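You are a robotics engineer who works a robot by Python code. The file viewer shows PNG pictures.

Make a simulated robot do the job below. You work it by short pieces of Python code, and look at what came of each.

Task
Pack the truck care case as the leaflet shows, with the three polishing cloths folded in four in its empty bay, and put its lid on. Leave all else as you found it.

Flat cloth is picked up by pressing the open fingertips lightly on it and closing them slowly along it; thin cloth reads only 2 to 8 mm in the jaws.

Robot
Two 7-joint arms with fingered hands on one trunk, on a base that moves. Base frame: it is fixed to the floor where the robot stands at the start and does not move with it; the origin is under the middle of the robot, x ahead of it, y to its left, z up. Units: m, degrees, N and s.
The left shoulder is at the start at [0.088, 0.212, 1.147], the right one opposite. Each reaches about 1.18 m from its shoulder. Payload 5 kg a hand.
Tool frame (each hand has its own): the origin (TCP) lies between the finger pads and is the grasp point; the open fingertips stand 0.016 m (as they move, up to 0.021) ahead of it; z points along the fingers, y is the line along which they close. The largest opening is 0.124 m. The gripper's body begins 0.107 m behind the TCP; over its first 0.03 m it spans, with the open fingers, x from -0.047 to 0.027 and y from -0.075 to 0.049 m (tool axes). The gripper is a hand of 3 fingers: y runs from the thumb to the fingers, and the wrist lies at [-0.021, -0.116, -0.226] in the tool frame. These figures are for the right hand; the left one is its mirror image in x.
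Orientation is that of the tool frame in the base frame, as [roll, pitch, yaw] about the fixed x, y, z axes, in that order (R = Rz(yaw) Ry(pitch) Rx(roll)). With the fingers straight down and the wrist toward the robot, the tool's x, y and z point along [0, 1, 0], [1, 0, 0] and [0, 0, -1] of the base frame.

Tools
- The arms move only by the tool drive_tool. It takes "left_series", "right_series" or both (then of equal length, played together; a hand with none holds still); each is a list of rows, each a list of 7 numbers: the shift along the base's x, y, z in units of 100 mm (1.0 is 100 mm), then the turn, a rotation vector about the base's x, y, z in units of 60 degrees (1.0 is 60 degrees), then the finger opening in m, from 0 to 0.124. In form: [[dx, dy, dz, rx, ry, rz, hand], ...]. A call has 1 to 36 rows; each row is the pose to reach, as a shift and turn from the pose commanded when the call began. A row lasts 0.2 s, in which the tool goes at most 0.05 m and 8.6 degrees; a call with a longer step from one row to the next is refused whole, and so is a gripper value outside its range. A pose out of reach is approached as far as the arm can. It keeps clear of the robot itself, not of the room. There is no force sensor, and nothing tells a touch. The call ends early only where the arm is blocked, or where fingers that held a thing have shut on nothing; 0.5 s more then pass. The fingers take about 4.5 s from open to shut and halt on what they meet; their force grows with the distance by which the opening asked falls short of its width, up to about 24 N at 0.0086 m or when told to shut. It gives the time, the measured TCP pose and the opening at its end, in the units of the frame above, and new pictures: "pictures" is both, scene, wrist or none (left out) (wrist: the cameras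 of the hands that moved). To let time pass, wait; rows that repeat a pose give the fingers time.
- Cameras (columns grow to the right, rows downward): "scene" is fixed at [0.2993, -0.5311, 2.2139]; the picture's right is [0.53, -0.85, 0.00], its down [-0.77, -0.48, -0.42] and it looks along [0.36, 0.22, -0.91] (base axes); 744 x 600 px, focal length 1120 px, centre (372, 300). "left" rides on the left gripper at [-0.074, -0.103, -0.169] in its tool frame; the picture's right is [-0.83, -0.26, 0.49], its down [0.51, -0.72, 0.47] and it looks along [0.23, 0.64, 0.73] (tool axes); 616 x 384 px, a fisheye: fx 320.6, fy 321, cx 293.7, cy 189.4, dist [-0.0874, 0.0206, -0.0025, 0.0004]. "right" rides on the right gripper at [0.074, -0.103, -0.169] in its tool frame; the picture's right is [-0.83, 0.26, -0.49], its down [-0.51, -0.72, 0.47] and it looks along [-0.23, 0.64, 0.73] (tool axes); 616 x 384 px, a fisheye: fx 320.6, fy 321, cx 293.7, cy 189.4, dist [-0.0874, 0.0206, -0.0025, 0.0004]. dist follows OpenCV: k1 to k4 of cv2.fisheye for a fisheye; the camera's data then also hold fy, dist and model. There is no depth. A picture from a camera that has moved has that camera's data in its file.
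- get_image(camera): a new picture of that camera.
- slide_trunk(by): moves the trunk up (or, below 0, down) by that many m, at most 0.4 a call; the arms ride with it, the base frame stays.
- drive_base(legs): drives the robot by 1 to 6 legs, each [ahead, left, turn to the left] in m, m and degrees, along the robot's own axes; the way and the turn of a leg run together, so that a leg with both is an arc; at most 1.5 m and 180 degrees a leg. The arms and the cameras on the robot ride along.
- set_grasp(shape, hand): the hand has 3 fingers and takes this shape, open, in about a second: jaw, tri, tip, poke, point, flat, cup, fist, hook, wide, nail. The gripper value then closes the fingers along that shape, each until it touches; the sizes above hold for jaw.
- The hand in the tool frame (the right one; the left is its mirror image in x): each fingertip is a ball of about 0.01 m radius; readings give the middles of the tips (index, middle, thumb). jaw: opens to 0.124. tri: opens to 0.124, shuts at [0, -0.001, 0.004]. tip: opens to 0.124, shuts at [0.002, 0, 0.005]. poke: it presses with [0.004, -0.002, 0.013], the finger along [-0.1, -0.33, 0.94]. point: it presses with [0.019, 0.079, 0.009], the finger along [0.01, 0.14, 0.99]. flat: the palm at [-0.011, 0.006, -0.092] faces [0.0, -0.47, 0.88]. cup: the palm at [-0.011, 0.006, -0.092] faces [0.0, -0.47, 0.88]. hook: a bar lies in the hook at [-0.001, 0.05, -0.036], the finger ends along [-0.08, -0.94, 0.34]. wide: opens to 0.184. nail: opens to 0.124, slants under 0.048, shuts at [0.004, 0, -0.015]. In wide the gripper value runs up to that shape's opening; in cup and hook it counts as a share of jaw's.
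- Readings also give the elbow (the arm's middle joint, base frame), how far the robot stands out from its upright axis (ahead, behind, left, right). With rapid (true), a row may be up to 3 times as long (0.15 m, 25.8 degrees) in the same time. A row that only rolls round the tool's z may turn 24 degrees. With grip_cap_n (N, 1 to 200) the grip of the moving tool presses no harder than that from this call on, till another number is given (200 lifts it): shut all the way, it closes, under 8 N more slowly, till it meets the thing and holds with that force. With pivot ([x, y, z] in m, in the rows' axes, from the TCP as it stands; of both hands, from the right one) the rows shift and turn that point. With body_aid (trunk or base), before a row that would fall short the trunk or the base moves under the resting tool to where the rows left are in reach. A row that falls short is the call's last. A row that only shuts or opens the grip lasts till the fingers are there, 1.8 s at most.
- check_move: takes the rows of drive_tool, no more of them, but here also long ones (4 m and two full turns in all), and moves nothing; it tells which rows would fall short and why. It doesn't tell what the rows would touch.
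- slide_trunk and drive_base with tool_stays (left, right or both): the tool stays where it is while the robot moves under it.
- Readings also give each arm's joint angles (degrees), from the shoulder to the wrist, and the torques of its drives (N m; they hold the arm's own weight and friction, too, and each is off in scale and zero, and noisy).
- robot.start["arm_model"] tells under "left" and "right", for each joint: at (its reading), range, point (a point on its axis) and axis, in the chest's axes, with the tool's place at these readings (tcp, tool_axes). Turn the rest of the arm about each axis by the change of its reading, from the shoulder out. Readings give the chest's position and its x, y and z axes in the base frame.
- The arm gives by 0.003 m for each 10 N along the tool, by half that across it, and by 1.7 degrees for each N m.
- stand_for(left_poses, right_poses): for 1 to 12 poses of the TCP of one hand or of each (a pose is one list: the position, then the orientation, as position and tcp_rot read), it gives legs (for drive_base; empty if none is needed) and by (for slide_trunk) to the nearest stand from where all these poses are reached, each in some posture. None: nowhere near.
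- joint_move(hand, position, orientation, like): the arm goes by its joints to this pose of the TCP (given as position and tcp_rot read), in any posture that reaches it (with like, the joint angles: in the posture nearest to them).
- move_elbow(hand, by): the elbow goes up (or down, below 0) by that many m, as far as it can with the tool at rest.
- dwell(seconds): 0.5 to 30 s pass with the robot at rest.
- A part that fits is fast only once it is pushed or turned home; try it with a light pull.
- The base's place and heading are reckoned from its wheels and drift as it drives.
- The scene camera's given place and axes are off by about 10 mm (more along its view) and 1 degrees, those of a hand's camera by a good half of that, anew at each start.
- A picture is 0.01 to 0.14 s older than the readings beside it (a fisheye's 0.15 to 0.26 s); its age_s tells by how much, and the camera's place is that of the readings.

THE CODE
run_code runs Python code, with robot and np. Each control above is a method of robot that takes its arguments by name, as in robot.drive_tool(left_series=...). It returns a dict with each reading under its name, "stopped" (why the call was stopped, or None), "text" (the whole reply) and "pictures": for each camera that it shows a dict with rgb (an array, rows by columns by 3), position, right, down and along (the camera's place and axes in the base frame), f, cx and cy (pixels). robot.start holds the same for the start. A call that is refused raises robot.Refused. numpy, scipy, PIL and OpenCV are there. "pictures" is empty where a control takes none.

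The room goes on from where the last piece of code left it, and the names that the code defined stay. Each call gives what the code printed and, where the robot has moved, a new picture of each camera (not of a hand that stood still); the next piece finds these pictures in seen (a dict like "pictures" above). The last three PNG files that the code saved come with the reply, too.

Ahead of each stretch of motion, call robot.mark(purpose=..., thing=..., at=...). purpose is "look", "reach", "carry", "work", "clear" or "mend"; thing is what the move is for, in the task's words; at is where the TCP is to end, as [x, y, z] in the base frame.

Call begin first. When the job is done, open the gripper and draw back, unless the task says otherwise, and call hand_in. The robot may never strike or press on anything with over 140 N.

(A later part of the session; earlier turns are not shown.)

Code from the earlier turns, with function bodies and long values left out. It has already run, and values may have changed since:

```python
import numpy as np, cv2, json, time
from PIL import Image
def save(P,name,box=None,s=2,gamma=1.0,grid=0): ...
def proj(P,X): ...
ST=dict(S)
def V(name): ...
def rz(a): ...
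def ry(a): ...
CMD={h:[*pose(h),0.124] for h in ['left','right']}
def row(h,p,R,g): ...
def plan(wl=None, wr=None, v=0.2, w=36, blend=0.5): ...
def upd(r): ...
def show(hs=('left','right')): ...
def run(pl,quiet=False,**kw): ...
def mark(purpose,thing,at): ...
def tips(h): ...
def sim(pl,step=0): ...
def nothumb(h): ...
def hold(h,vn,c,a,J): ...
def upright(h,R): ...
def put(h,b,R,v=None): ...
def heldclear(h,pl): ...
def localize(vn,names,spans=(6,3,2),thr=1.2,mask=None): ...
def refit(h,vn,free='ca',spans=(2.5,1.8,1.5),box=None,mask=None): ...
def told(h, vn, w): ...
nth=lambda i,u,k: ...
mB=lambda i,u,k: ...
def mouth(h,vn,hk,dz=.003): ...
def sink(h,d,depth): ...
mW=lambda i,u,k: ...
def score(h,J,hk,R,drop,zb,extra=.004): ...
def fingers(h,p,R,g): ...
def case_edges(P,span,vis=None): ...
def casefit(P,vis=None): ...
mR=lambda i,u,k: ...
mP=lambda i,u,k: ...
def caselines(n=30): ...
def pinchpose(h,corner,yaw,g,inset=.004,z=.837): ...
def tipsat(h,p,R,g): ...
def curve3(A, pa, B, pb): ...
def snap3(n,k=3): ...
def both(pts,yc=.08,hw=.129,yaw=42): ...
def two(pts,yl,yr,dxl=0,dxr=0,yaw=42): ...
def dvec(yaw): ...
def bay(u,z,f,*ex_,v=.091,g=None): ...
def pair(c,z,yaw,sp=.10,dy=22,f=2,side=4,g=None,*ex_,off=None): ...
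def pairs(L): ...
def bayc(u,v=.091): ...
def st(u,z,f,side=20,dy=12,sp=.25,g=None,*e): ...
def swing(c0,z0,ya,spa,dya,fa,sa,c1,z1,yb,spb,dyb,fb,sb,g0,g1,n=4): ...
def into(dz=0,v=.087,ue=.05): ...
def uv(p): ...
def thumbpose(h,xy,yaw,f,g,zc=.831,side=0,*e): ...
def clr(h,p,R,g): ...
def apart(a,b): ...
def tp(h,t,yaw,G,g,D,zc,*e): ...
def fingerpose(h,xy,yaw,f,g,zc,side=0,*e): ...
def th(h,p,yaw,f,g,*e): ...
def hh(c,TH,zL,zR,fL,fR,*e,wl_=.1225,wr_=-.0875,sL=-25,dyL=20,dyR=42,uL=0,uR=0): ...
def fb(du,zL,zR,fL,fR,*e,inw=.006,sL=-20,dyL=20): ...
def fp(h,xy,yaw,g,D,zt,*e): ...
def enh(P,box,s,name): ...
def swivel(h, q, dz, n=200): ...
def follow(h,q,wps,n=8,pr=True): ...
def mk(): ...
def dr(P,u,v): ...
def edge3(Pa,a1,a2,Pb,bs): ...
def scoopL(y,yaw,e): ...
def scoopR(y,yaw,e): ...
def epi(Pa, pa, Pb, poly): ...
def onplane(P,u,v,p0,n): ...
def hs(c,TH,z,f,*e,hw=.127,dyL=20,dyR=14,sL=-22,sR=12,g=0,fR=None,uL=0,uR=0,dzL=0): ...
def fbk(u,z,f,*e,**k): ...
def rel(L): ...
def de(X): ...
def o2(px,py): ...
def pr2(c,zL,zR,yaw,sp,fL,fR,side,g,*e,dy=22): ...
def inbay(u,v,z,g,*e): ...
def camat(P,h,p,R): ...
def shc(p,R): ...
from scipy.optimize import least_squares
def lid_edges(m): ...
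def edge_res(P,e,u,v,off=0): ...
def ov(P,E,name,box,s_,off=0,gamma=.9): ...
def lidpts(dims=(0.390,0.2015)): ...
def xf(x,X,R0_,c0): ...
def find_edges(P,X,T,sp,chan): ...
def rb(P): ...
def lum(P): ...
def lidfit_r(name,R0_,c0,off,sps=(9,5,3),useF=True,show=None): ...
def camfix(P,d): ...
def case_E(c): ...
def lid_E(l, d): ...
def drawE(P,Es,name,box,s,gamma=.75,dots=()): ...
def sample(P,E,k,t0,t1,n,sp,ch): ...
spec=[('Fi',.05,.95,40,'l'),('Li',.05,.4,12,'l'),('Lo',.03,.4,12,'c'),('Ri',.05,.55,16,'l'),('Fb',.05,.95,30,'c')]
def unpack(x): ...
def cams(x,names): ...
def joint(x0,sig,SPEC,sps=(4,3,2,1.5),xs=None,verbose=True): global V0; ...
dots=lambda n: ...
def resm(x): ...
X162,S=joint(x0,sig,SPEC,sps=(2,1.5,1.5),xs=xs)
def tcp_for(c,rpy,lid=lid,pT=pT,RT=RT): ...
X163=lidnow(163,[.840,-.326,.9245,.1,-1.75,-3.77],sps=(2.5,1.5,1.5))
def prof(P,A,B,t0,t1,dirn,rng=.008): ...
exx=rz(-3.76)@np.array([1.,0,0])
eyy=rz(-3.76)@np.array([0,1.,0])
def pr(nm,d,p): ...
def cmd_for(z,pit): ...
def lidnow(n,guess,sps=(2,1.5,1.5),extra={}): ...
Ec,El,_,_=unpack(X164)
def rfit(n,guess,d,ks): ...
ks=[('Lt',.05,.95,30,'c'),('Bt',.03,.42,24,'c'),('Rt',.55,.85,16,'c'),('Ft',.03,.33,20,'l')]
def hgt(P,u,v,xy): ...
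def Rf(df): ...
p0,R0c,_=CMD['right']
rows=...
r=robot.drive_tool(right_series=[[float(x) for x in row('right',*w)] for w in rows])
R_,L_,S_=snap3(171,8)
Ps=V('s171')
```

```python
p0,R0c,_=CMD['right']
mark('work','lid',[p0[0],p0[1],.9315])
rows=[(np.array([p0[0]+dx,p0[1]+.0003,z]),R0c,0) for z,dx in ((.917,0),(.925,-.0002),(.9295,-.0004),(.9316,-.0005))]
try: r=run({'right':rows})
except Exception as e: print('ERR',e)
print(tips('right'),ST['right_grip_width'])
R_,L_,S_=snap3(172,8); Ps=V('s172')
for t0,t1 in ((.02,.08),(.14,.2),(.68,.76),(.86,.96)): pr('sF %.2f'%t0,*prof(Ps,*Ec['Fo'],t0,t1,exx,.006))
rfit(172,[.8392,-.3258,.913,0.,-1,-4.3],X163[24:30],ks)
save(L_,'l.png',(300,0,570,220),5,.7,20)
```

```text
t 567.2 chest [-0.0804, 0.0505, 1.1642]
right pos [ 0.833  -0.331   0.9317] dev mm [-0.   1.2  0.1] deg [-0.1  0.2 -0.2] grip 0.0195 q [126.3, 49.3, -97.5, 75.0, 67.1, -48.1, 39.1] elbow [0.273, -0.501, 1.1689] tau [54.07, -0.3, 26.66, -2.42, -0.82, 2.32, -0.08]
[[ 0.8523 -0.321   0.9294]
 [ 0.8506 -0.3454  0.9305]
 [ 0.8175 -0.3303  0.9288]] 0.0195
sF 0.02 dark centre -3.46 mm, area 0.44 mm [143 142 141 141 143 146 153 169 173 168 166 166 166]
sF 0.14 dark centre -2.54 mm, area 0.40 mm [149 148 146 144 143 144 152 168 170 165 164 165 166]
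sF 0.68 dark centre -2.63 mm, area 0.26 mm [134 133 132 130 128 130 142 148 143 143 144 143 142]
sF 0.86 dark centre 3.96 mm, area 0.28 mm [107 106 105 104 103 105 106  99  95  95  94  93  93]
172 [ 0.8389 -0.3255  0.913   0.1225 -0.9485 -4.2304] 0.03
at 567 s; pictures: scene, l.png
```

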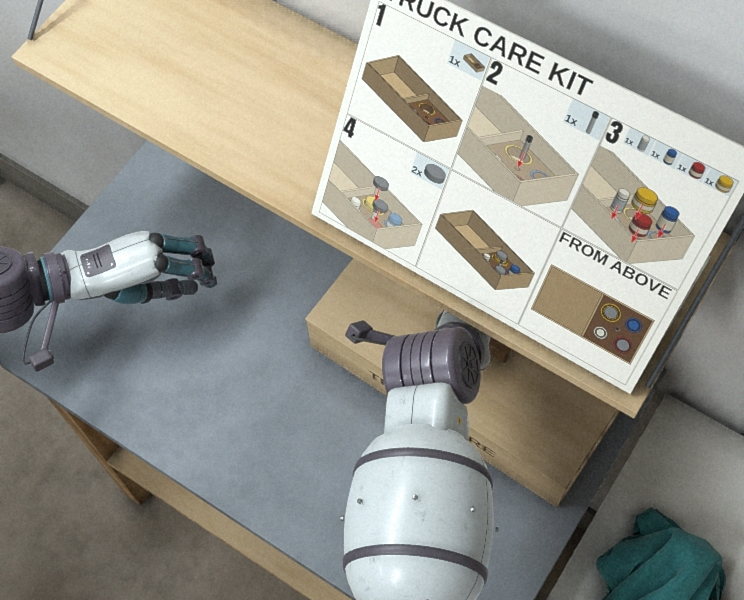

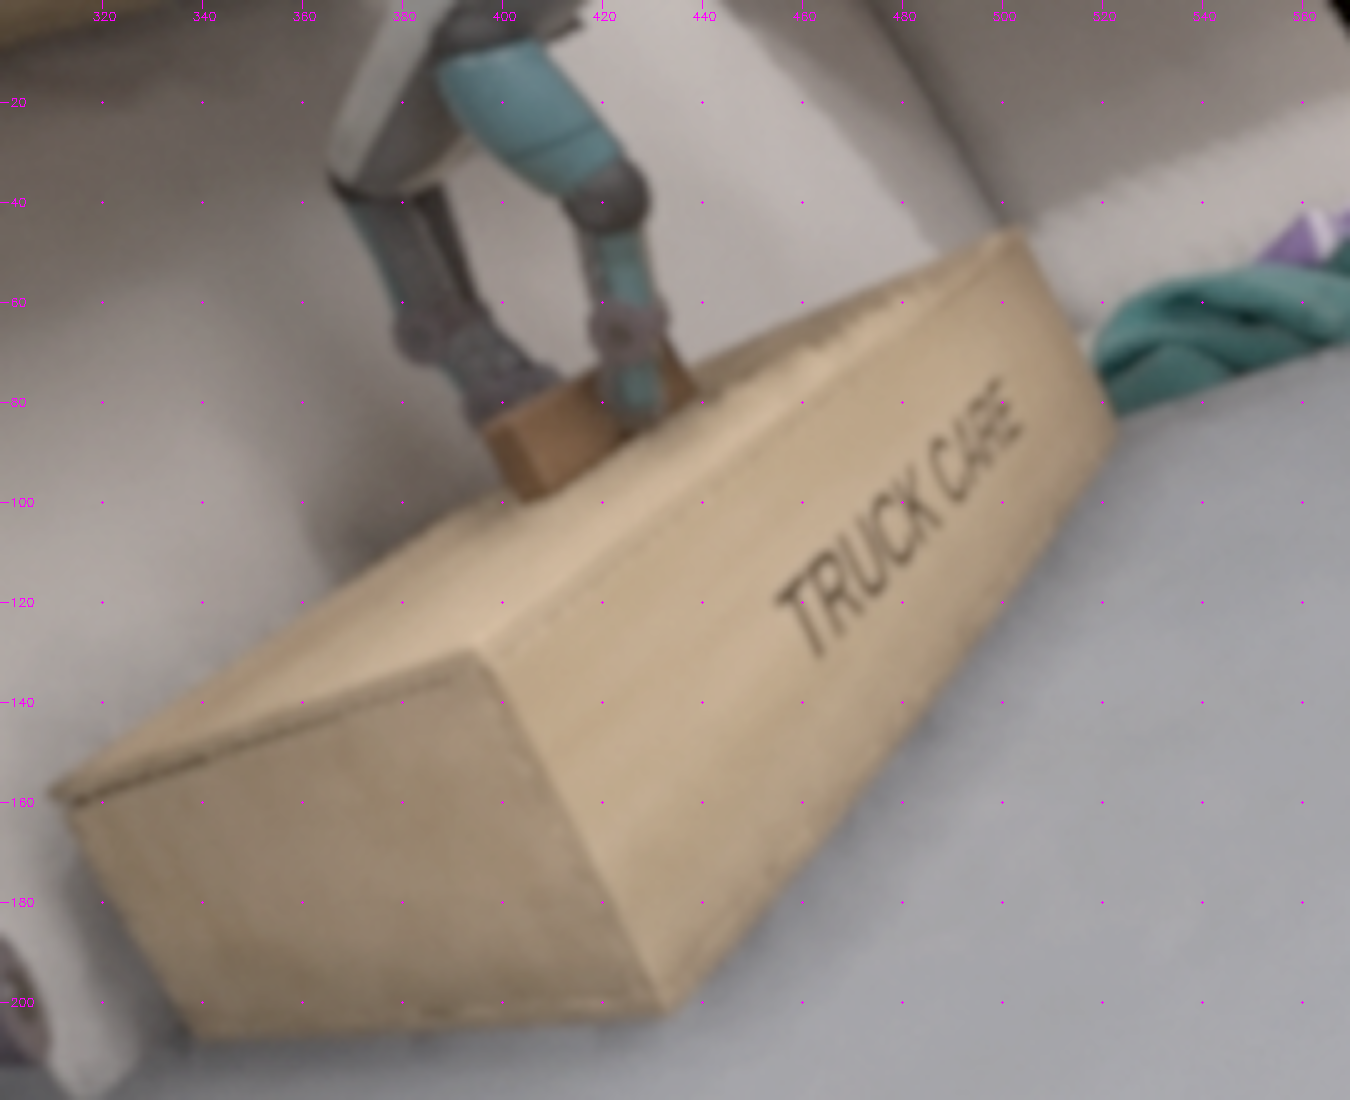

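```python
p0,R0c,_=CMD['right']
def Rf(df): return rz(-3.76)@ry(-df)@rz(3.76)@R0c
mark('carry','lid',[p0[0],p0[1],.929])
ps=np.array([p0[0]+.0006,p0[1]-.0005,.9275])
r=run({'right':[(np.array([p0[0]+.0003,p0[1]-.0003,.9295]),R0c,0),(ps,R0c,0)]})
pe=np.array([.66,-.33,1.0])
mark('clear','lid',pe)
r=run({'right':[(ps+[0,0,.0012],R0c,.022),(ps+[0,0,.003],R0c,.036)]})
print(tips('right'),ST['right_grip_width'])
pL,RL,gL=CMD['left']
wr=[(ps+[0,0,.016],Rf(3),.042,.05),(ps+[0,0,.040],Rf(8),.05,.06),(ps+[-.04,0,.052],Rf(11),.06,.10),(pe,Rf(16),.07,.15)]
wl=[(pL+[-.004,.003,.004],RL,.018),(pL+[-.012,.009,.012],RL,.03),(pL+[-.03,.023,.03],RL,.045),(pL+[-.08,.06,.08],RL,.07)]
plb=plan(wl,wr,blend=.4); sim(plb,2)
```

```text
t 567.8 chest [-0.0806, 0.0506, 1.1643]
right pos [ 0.8337 -0.3316  0.9299] dev mm [0.1 1.1 2.4] deg [-0.1  0.2 -0.3] grip 0.0195 q [126.1, 49.2, -97.4, 74.7, 67.1, -47.9, 39.0] elbow [0.274, -0.5009, 1.1679] tau [51.45, -1.16, 25.09, -2.77, -0.77, 2.09, -0.25]
t 569.4 chest [-0.0813, 0.0506, 1.1636]
right pos [ 0.8336 -0.3323  0.9326] dev mm [-0.   0.4  2.1] deg [ 0.   0.2 -0.3] grip 0.0349 q [127.0, 49.1, -98.6, 74.6, 67.9, -47.5, 39.0] elbow [0.274, -0.5011, 1.1719] tau [44.37, -0.59, 19.14, -2.46, -0.24, 0.64, -0.45]
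[[ 0.8613 -0.3222  0.9312]
 [ 0.8617 -0.3456  0.9313]
 [ 0.8076 -0.3307  0.9265]] 0.0349
left 0 [0.729 0.041 0.891] [104.  42. -85. 100.   9. -21.  69.] elbow [0.3  0.56 1.03] wrist [0.558 0.201 0.989] shelf 0.173 case 0.179 fing 0.138
left 2 [0.723 0.045 0.897] [105.  43. -85. 101.  10. -22.  69.] elbow [0.29 0.56 1.04] wrist [0.552 0.206 0.995] shelf 0.169 case 0.186 fing 0.140
left 4 [0.712 0.054 0.908] [105.  45. -85. 104.  11. -23.  69.] elbow [0.29 0.57 1.05] wrist [0.541 0.214 1.006] shelf 0.162 case 0.201 fing 0.147
left 6 [0.694 0.068 0.926] [107.  48. -86. 108.  12. -24.  69.] elbow [0.27 0.59 1.06] wrist [0.523 0.228 1.025] shelf 0.154 case 0.225 fing 0.165
left 8 [0.672 0.084 0.948] [109.  51. -86. 112.  14. -25.  68.] elbow [0.26 0.61 1.08] wrist [0.501 0.244 1.046] shelf 0.147 case 0.255 fing 0.189
left 10 [0.653 0.098 0.967] [111.  54. -87. 115.  16. -25.  68.] elbow [0.24 0.63 1.09] wrist [0.482 0.259 1.066] shelf 0.143 case 0.282 fing 0.213
left 11 [0.65 0.1  0.97] [111.  55. -87. 116.  17. -25.  68.] elbow [0.24 0.63 1.09] wrist [0.479 0.261 1.068] shelf 0.142 case 0.286 fing 0.216
left 12 rows; clear shelf 0.142 case 0.179 fingers-case 0.138 table 0.089; ik err 0.0001; max dq 2 [111.  55. -87. 116.  17. -25.  68.]
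right 0 [ 0.834 -0.333  0.933] [127.  49. -99.  75.  67. -47.  39.] elbow [ 0.27 -0.5   1.17] wrist [ 0.685 -0.348  1.139] shelf 0.009 case 0.093 fing 0.037
right 2 [ 0.834 -0.333  0.952] [128.  51. -98.  78.  62. -45.  43.] elbow [ 0.26 -0.51  1.17] wrist [ 0.671 -0.347  1.147] shelf 0.021 case 0.106 fing 0.052
right 4 [ 0.82  -0.333  0.971] [128.  54. -98.  84.  56. -44.  49.] elbow [ 0.24 -0.53  1.18] wrist [ 0.644 -0.346  1.154] shelf 0.034 case 0.117 fing 0.057
right 6 [ 0.777 -0.332  0.982] [129.  60. -97.  94.  50. -46.  55.] elbow [ 0.2  -0.56  1.18] wrist [ 0.592 -0.345  1.156] shelf 0.056 case 0.126 fing 0.049
right 8 [ 0.719 -0.331  0.991] [129.  66. -97. 105.  44. -48.  60.] elbow [ 0.16 -0.59  1.17] wrist [ 0.527 -0.343  1.158] shelf 0.065 case 0.145 fing 0.075
right 10 [ 0.668 -0.33   0.999] [129.  72. -96. 113.  40. -50.  64.] elbow [ 0.11 -0.61  1.17] wrist [ 0.471 -0.342  1.16 ] shelf 0.094 case 0.168 fing 0.100
right 11 [ 0.66 -0.33  1.  ] [129.  73. -96. 115.  39. -51.  64.] elbow [ 0.11 -0.61  1.17] wrist [ 0.462 -0.342  1.16 ] shelf 0.099 case 0.172 fing 0.103
right 12 rows; clear shelf 0.009 case 0.093 fingers-case 0.037 table 0.170; ik err 0.0001; max dq 6 [129.  73. -96. 115.  39. -51.  64.]
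 hands apart: min 0.277 at row 0, end 0.336
at 569 s; pictures: scene, right
```

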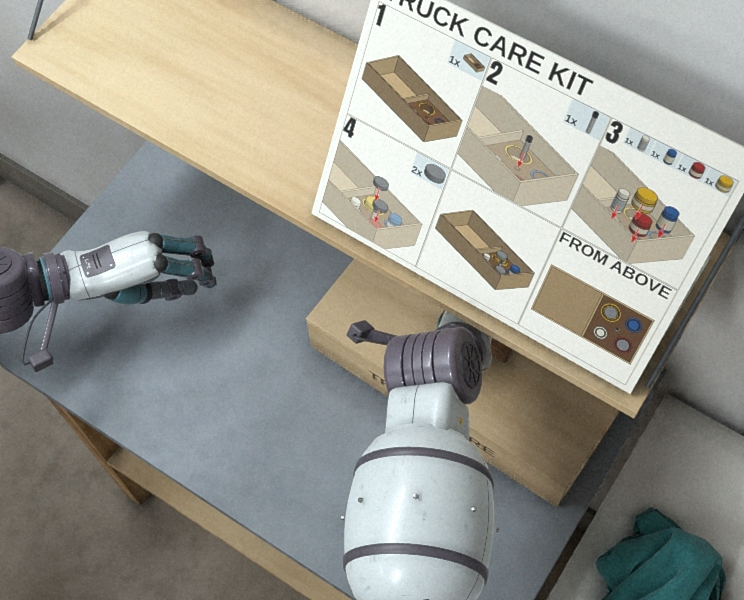

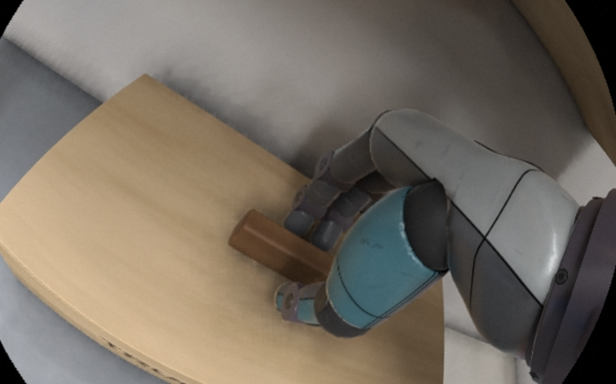

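```python
wr=[(ps+[0,0,.009],R0c,.036,.04),(ps+[0,0,.020],Rf(3),.042,.06),(ps+[0,0,.042],Rf(8),.05,.07),(ps+[-.04,0,.054],Rf(11),.06,.10),(pe,Rf(16),.07,.15)]
wl=[(pL+[-.002,.0015,.002],RL,.016),(pL+[-.006,.0045,.006],RL,.022),(pL+[-.014,.0105,.014],RL,.032),(pL+[-.03,.023,.03],RL,.045),(pL+[-.08,.06,.08],RL,.07)]
plb=plan(wl,wr,blend=.3); sim(plb)
mark('clear','lid',pe)
try: r=run(plb)
except Exception as e: print('ERR',e)
R_,L_,S_=snap3(173,8); Ps=V('s173')
for t0,t1 in ((.02,.1),(.1,.25),(.68,.76),(.86,.96)): pr('sF %.2f'%t0,*prof(Ps,*Ec['Fo'],t0,t1,exx,.006))
save(S_,'s.png',None,1.7); save(L_,'l.png',(250,20,560,260),4,.7); save(R_,'r.png',None,2)
```

```text
left 12 rows; clear shelf 0.142 case 0.179 fingers-case 0.138 table 0.089; ik err 0.0002; max dq 2 [111.  55. -87. 116.  17. -25.  68.]
right 12 rows; clear shelf 0.007 case 0.094 fingers-case 0.037 table 0.170; ik err 0.0002; max dq 5 [129.  73. -96. 115.  39. -51.  64.]
 hands apart: min 0.278 at row 0, end 0.336
t 572.3 chest [-0.0815, 0.0507, 1.1689]
left pos [0.6507 0.1006 0.97  ] dev mm [0.7 0.6 0. ] deg [-0.2  0.   0.1] grip 0.0673 q [109.1, 54.6, -85.2, 115.7, 16.8, -25.4, 67.0] elbow [0.2351, 0.6311, 1.0899] tau [32.97, 5.59, 21.21, 3.2, -0.46, 1.04, -0.29]
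right pos [ 0.6605 -0.3301  1.0003] dev mm [ 0.5 -0.1  0.3] deg [-0.1 -0.  -0.2] grip 0.0694 q [125.0, 72.8, -92.7, 114.7, 38.7, -51.3, 63.9] elbow [0.1089, -0.6081, 1.1639] tau [32.76, -0.62, 23.31, -1.93, -1.06, 0.96, -0.18]
sF 0.02 dark centre -3.66 mm, area 0.40 mm [148 147 146 146 149 156 155 162 179 178 173 172 172]
sF 0.10 dark centre -3.21 mm, area 0.41 mm [151 151 149 147 148 156 157 160 174 174 171 171 171]
sF 0.68 dark centre -1.97 mm, area 0.31 mm [114 113 111 110 108 106 110 120 120 119 119 119 118]
sF 0.86 dark centre -3.11 mm, area 0.87 mm [ 86  86  85  85  84  87 105 124 122 119 118 118 118]
at 572 s; pictures: scene, right, left, s.png, l.png, r.png
```

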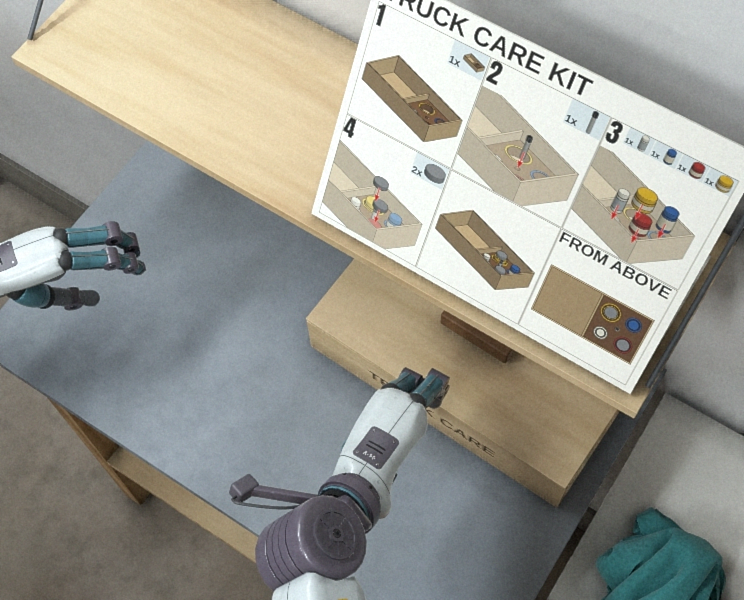

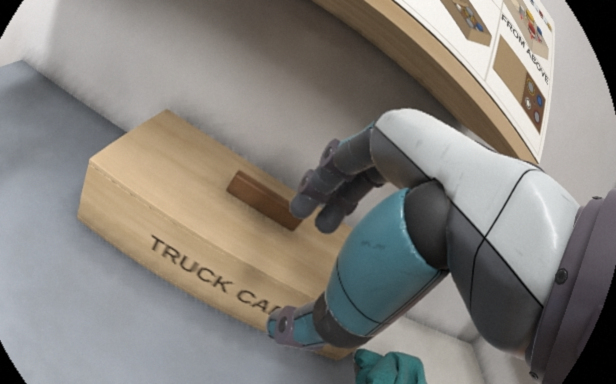

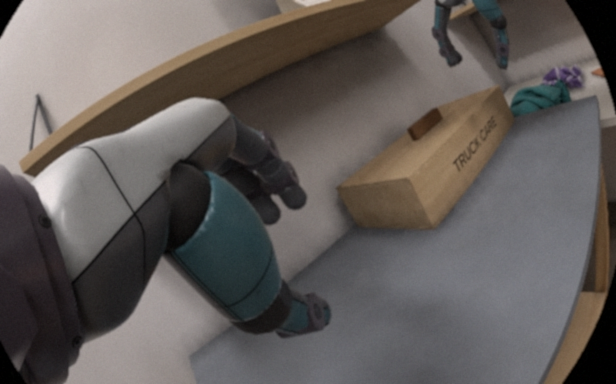

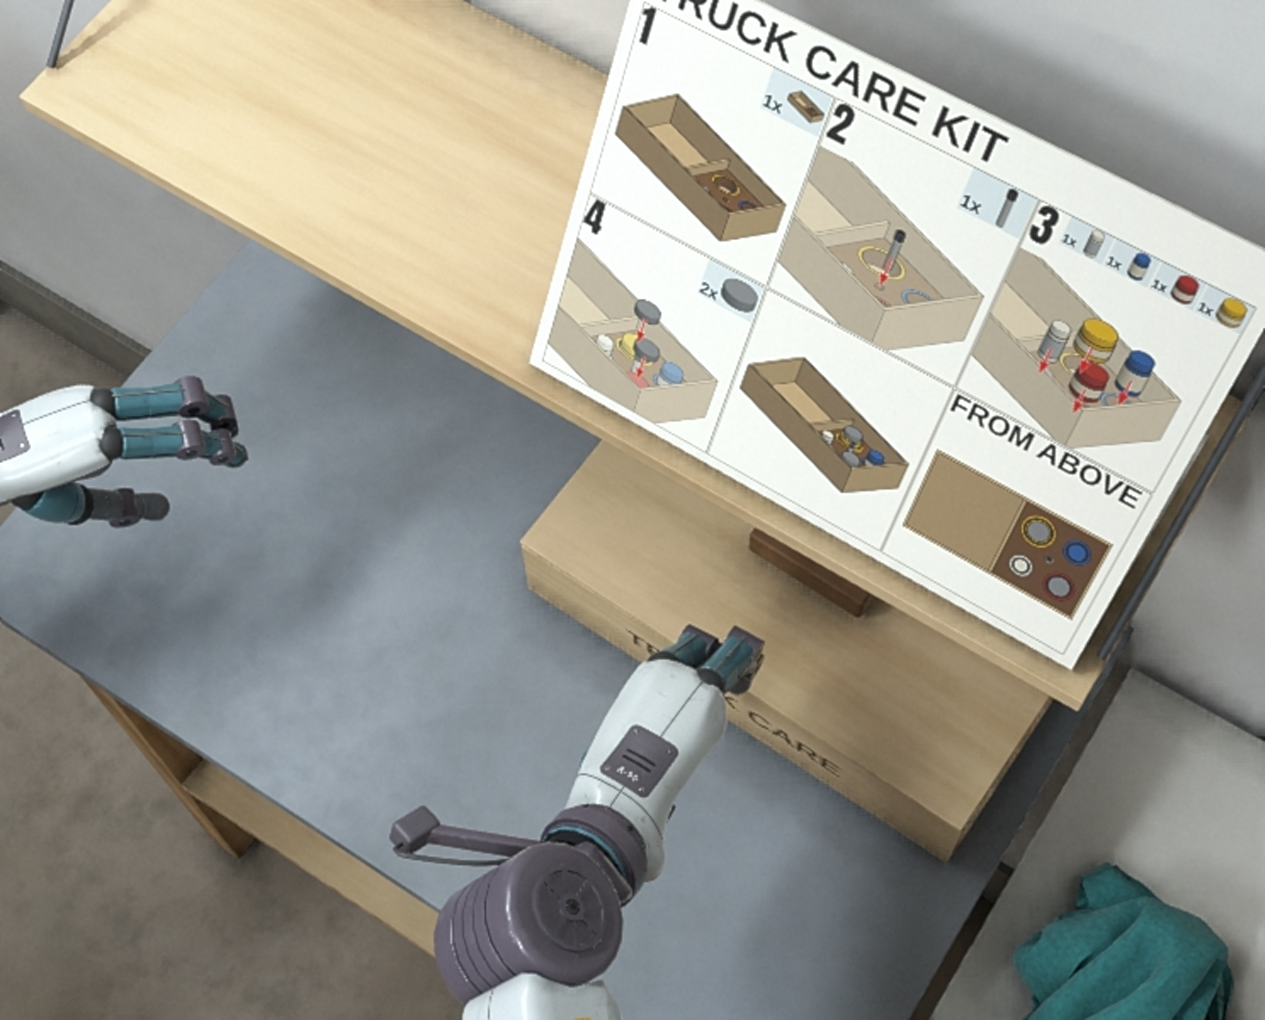

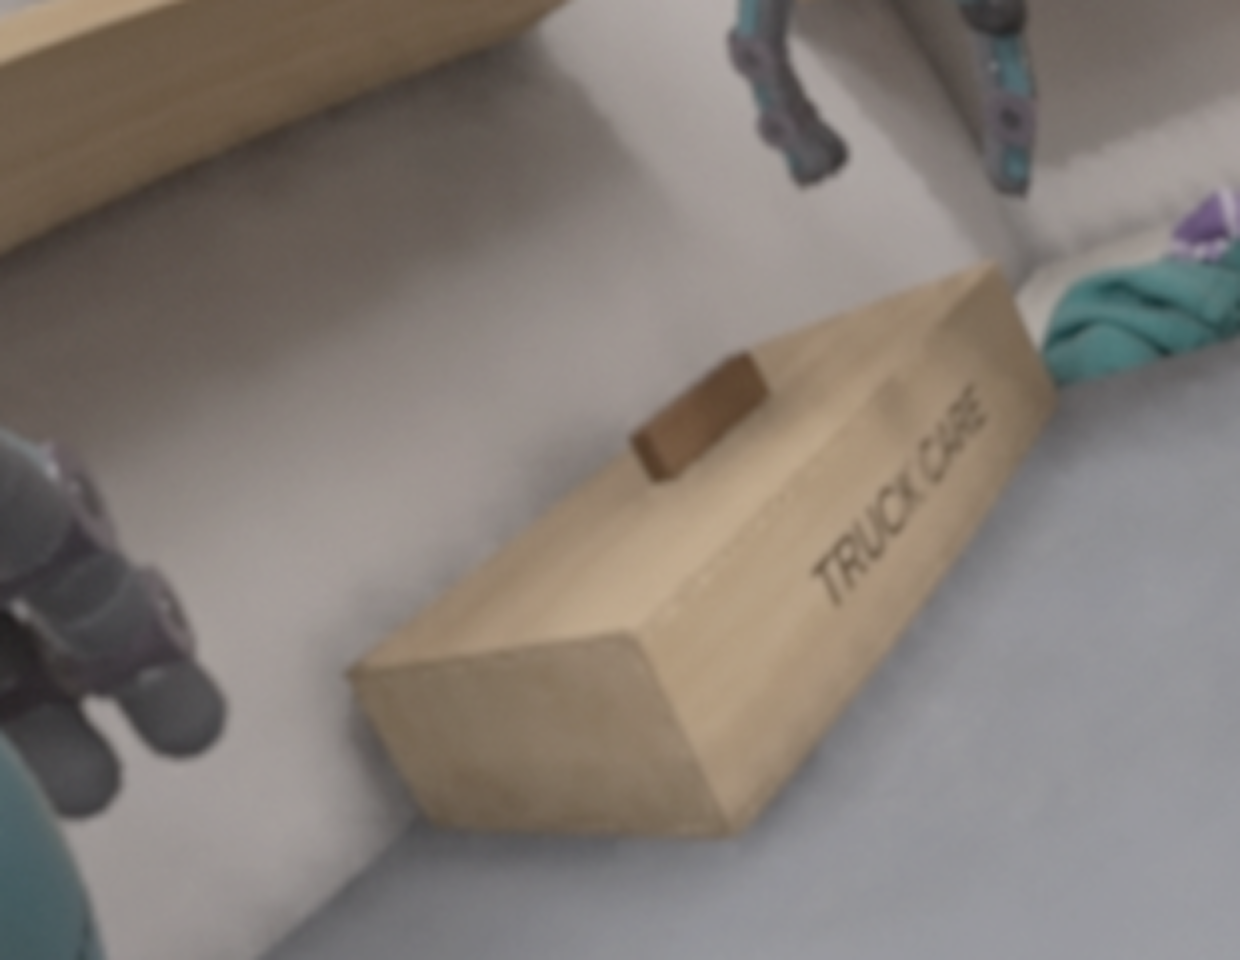

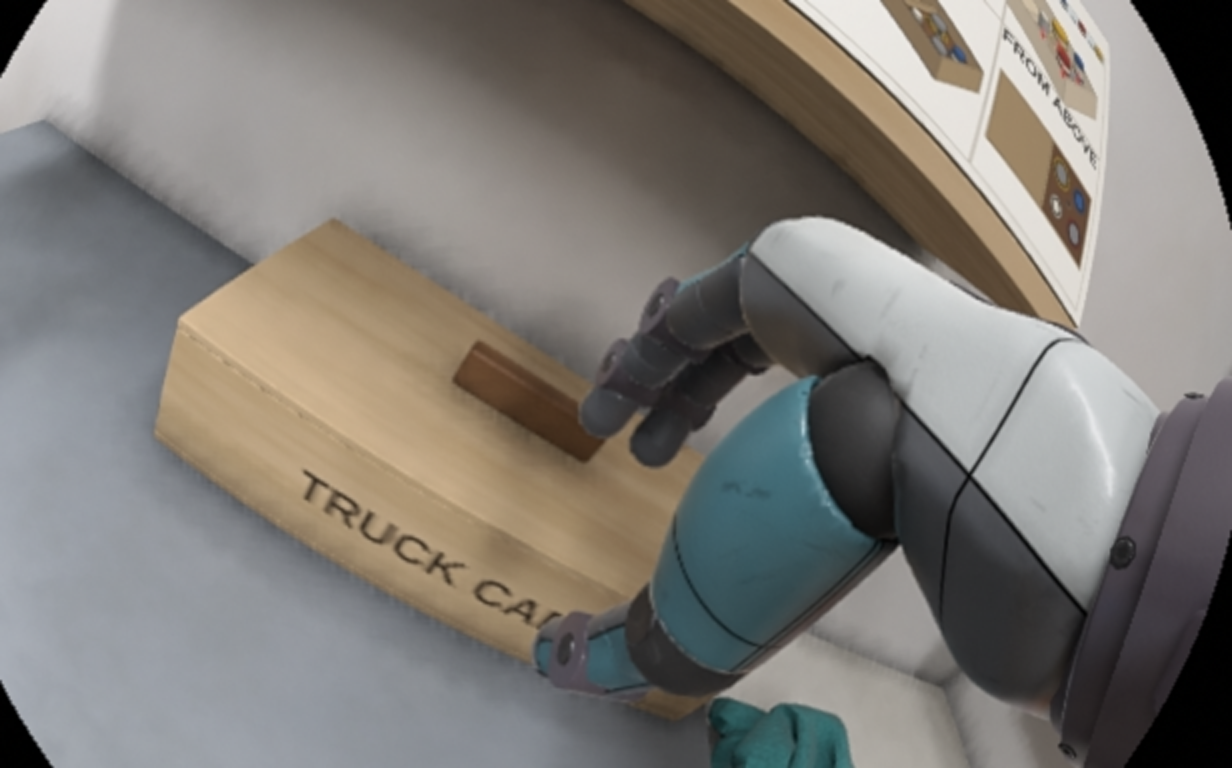

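```python
a=robot.start['pictures']['scene']['rgb']; b=V('s173')['rgb']
Image.fromarray(np.hstack([a,b])).save('cmp.png')
g=np.dstack([a.mean(2),b.mean(2),b.mean(2)]).astype(np.uint8); save(g,'d.png',None,1.8)
P0=dict(V('s173')); P0['rgb']=a; chs={'l':lum(P0),'c':rb(P0)}
c=np.array([.833,-.326,-2.2,*X162[3:7]])
for sp in (6,4,2,1.5):
    E=case_E(c); S=[(k,)+sample(P0,E,k,t0,t1,n,sp,chs[ch]) for k,t0,t1,n,ch in spec]
    so=least_squares(lambda x:np.concatenate([((proj(P0,case_E(np.r_[x,c[3:]])[k][0]+t[:,None]*(case_E(np.r_[x,c[3:]])[k][1]-case_E(np.r_[x,c[3:]])[k][0]))-e)*nn).sum(1) for k,t,e,nn,st in S]),c[:3],loss='cauchy',f_scale=.4,x_scale=[.001,.001,.3]); c[:3]=so.x
print('case at start',c[:3],np.median(np.abs(so.fun)),'now',X163[:3])
```

```text
case at start [ 0.838  -0.3266 -2.4717] 0.14249875283493507 now [ 0.841  -0.3259 -3.7552]
at 572 s; pictures: cmp.png, d.png
```

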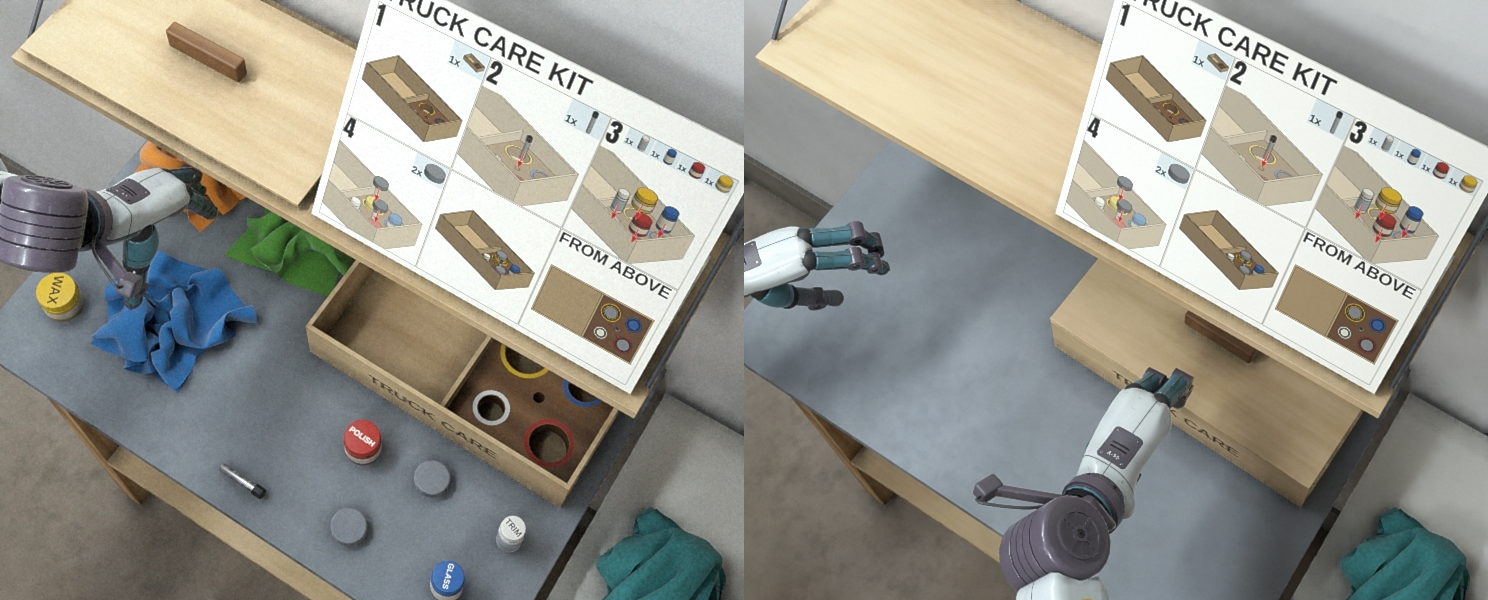

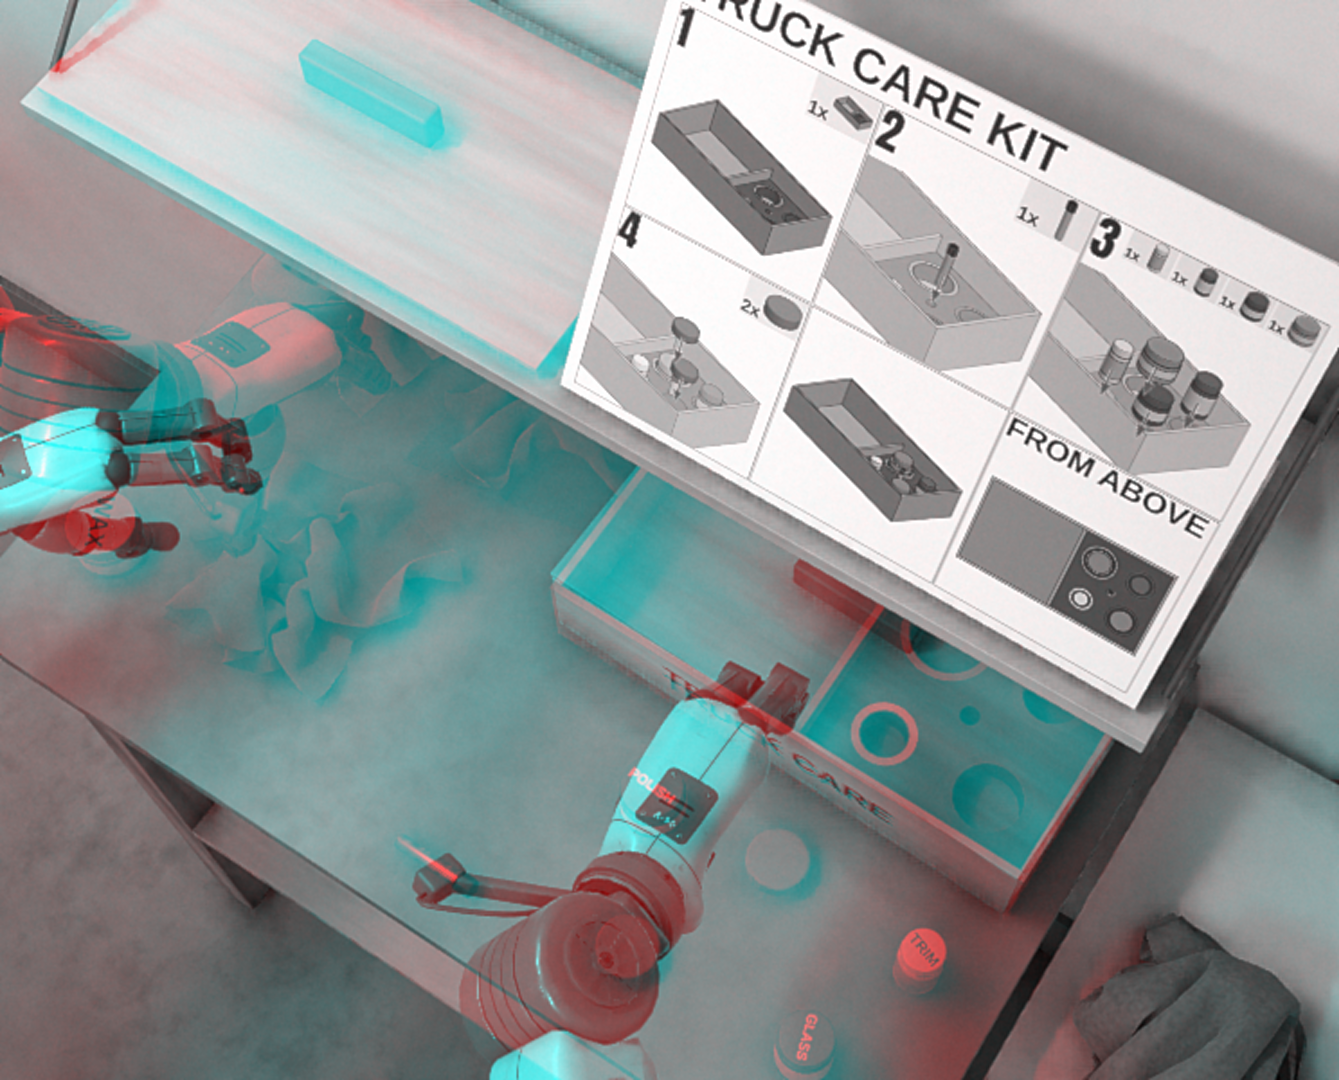

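Request:
hand_in()

```text
Handed in.
```

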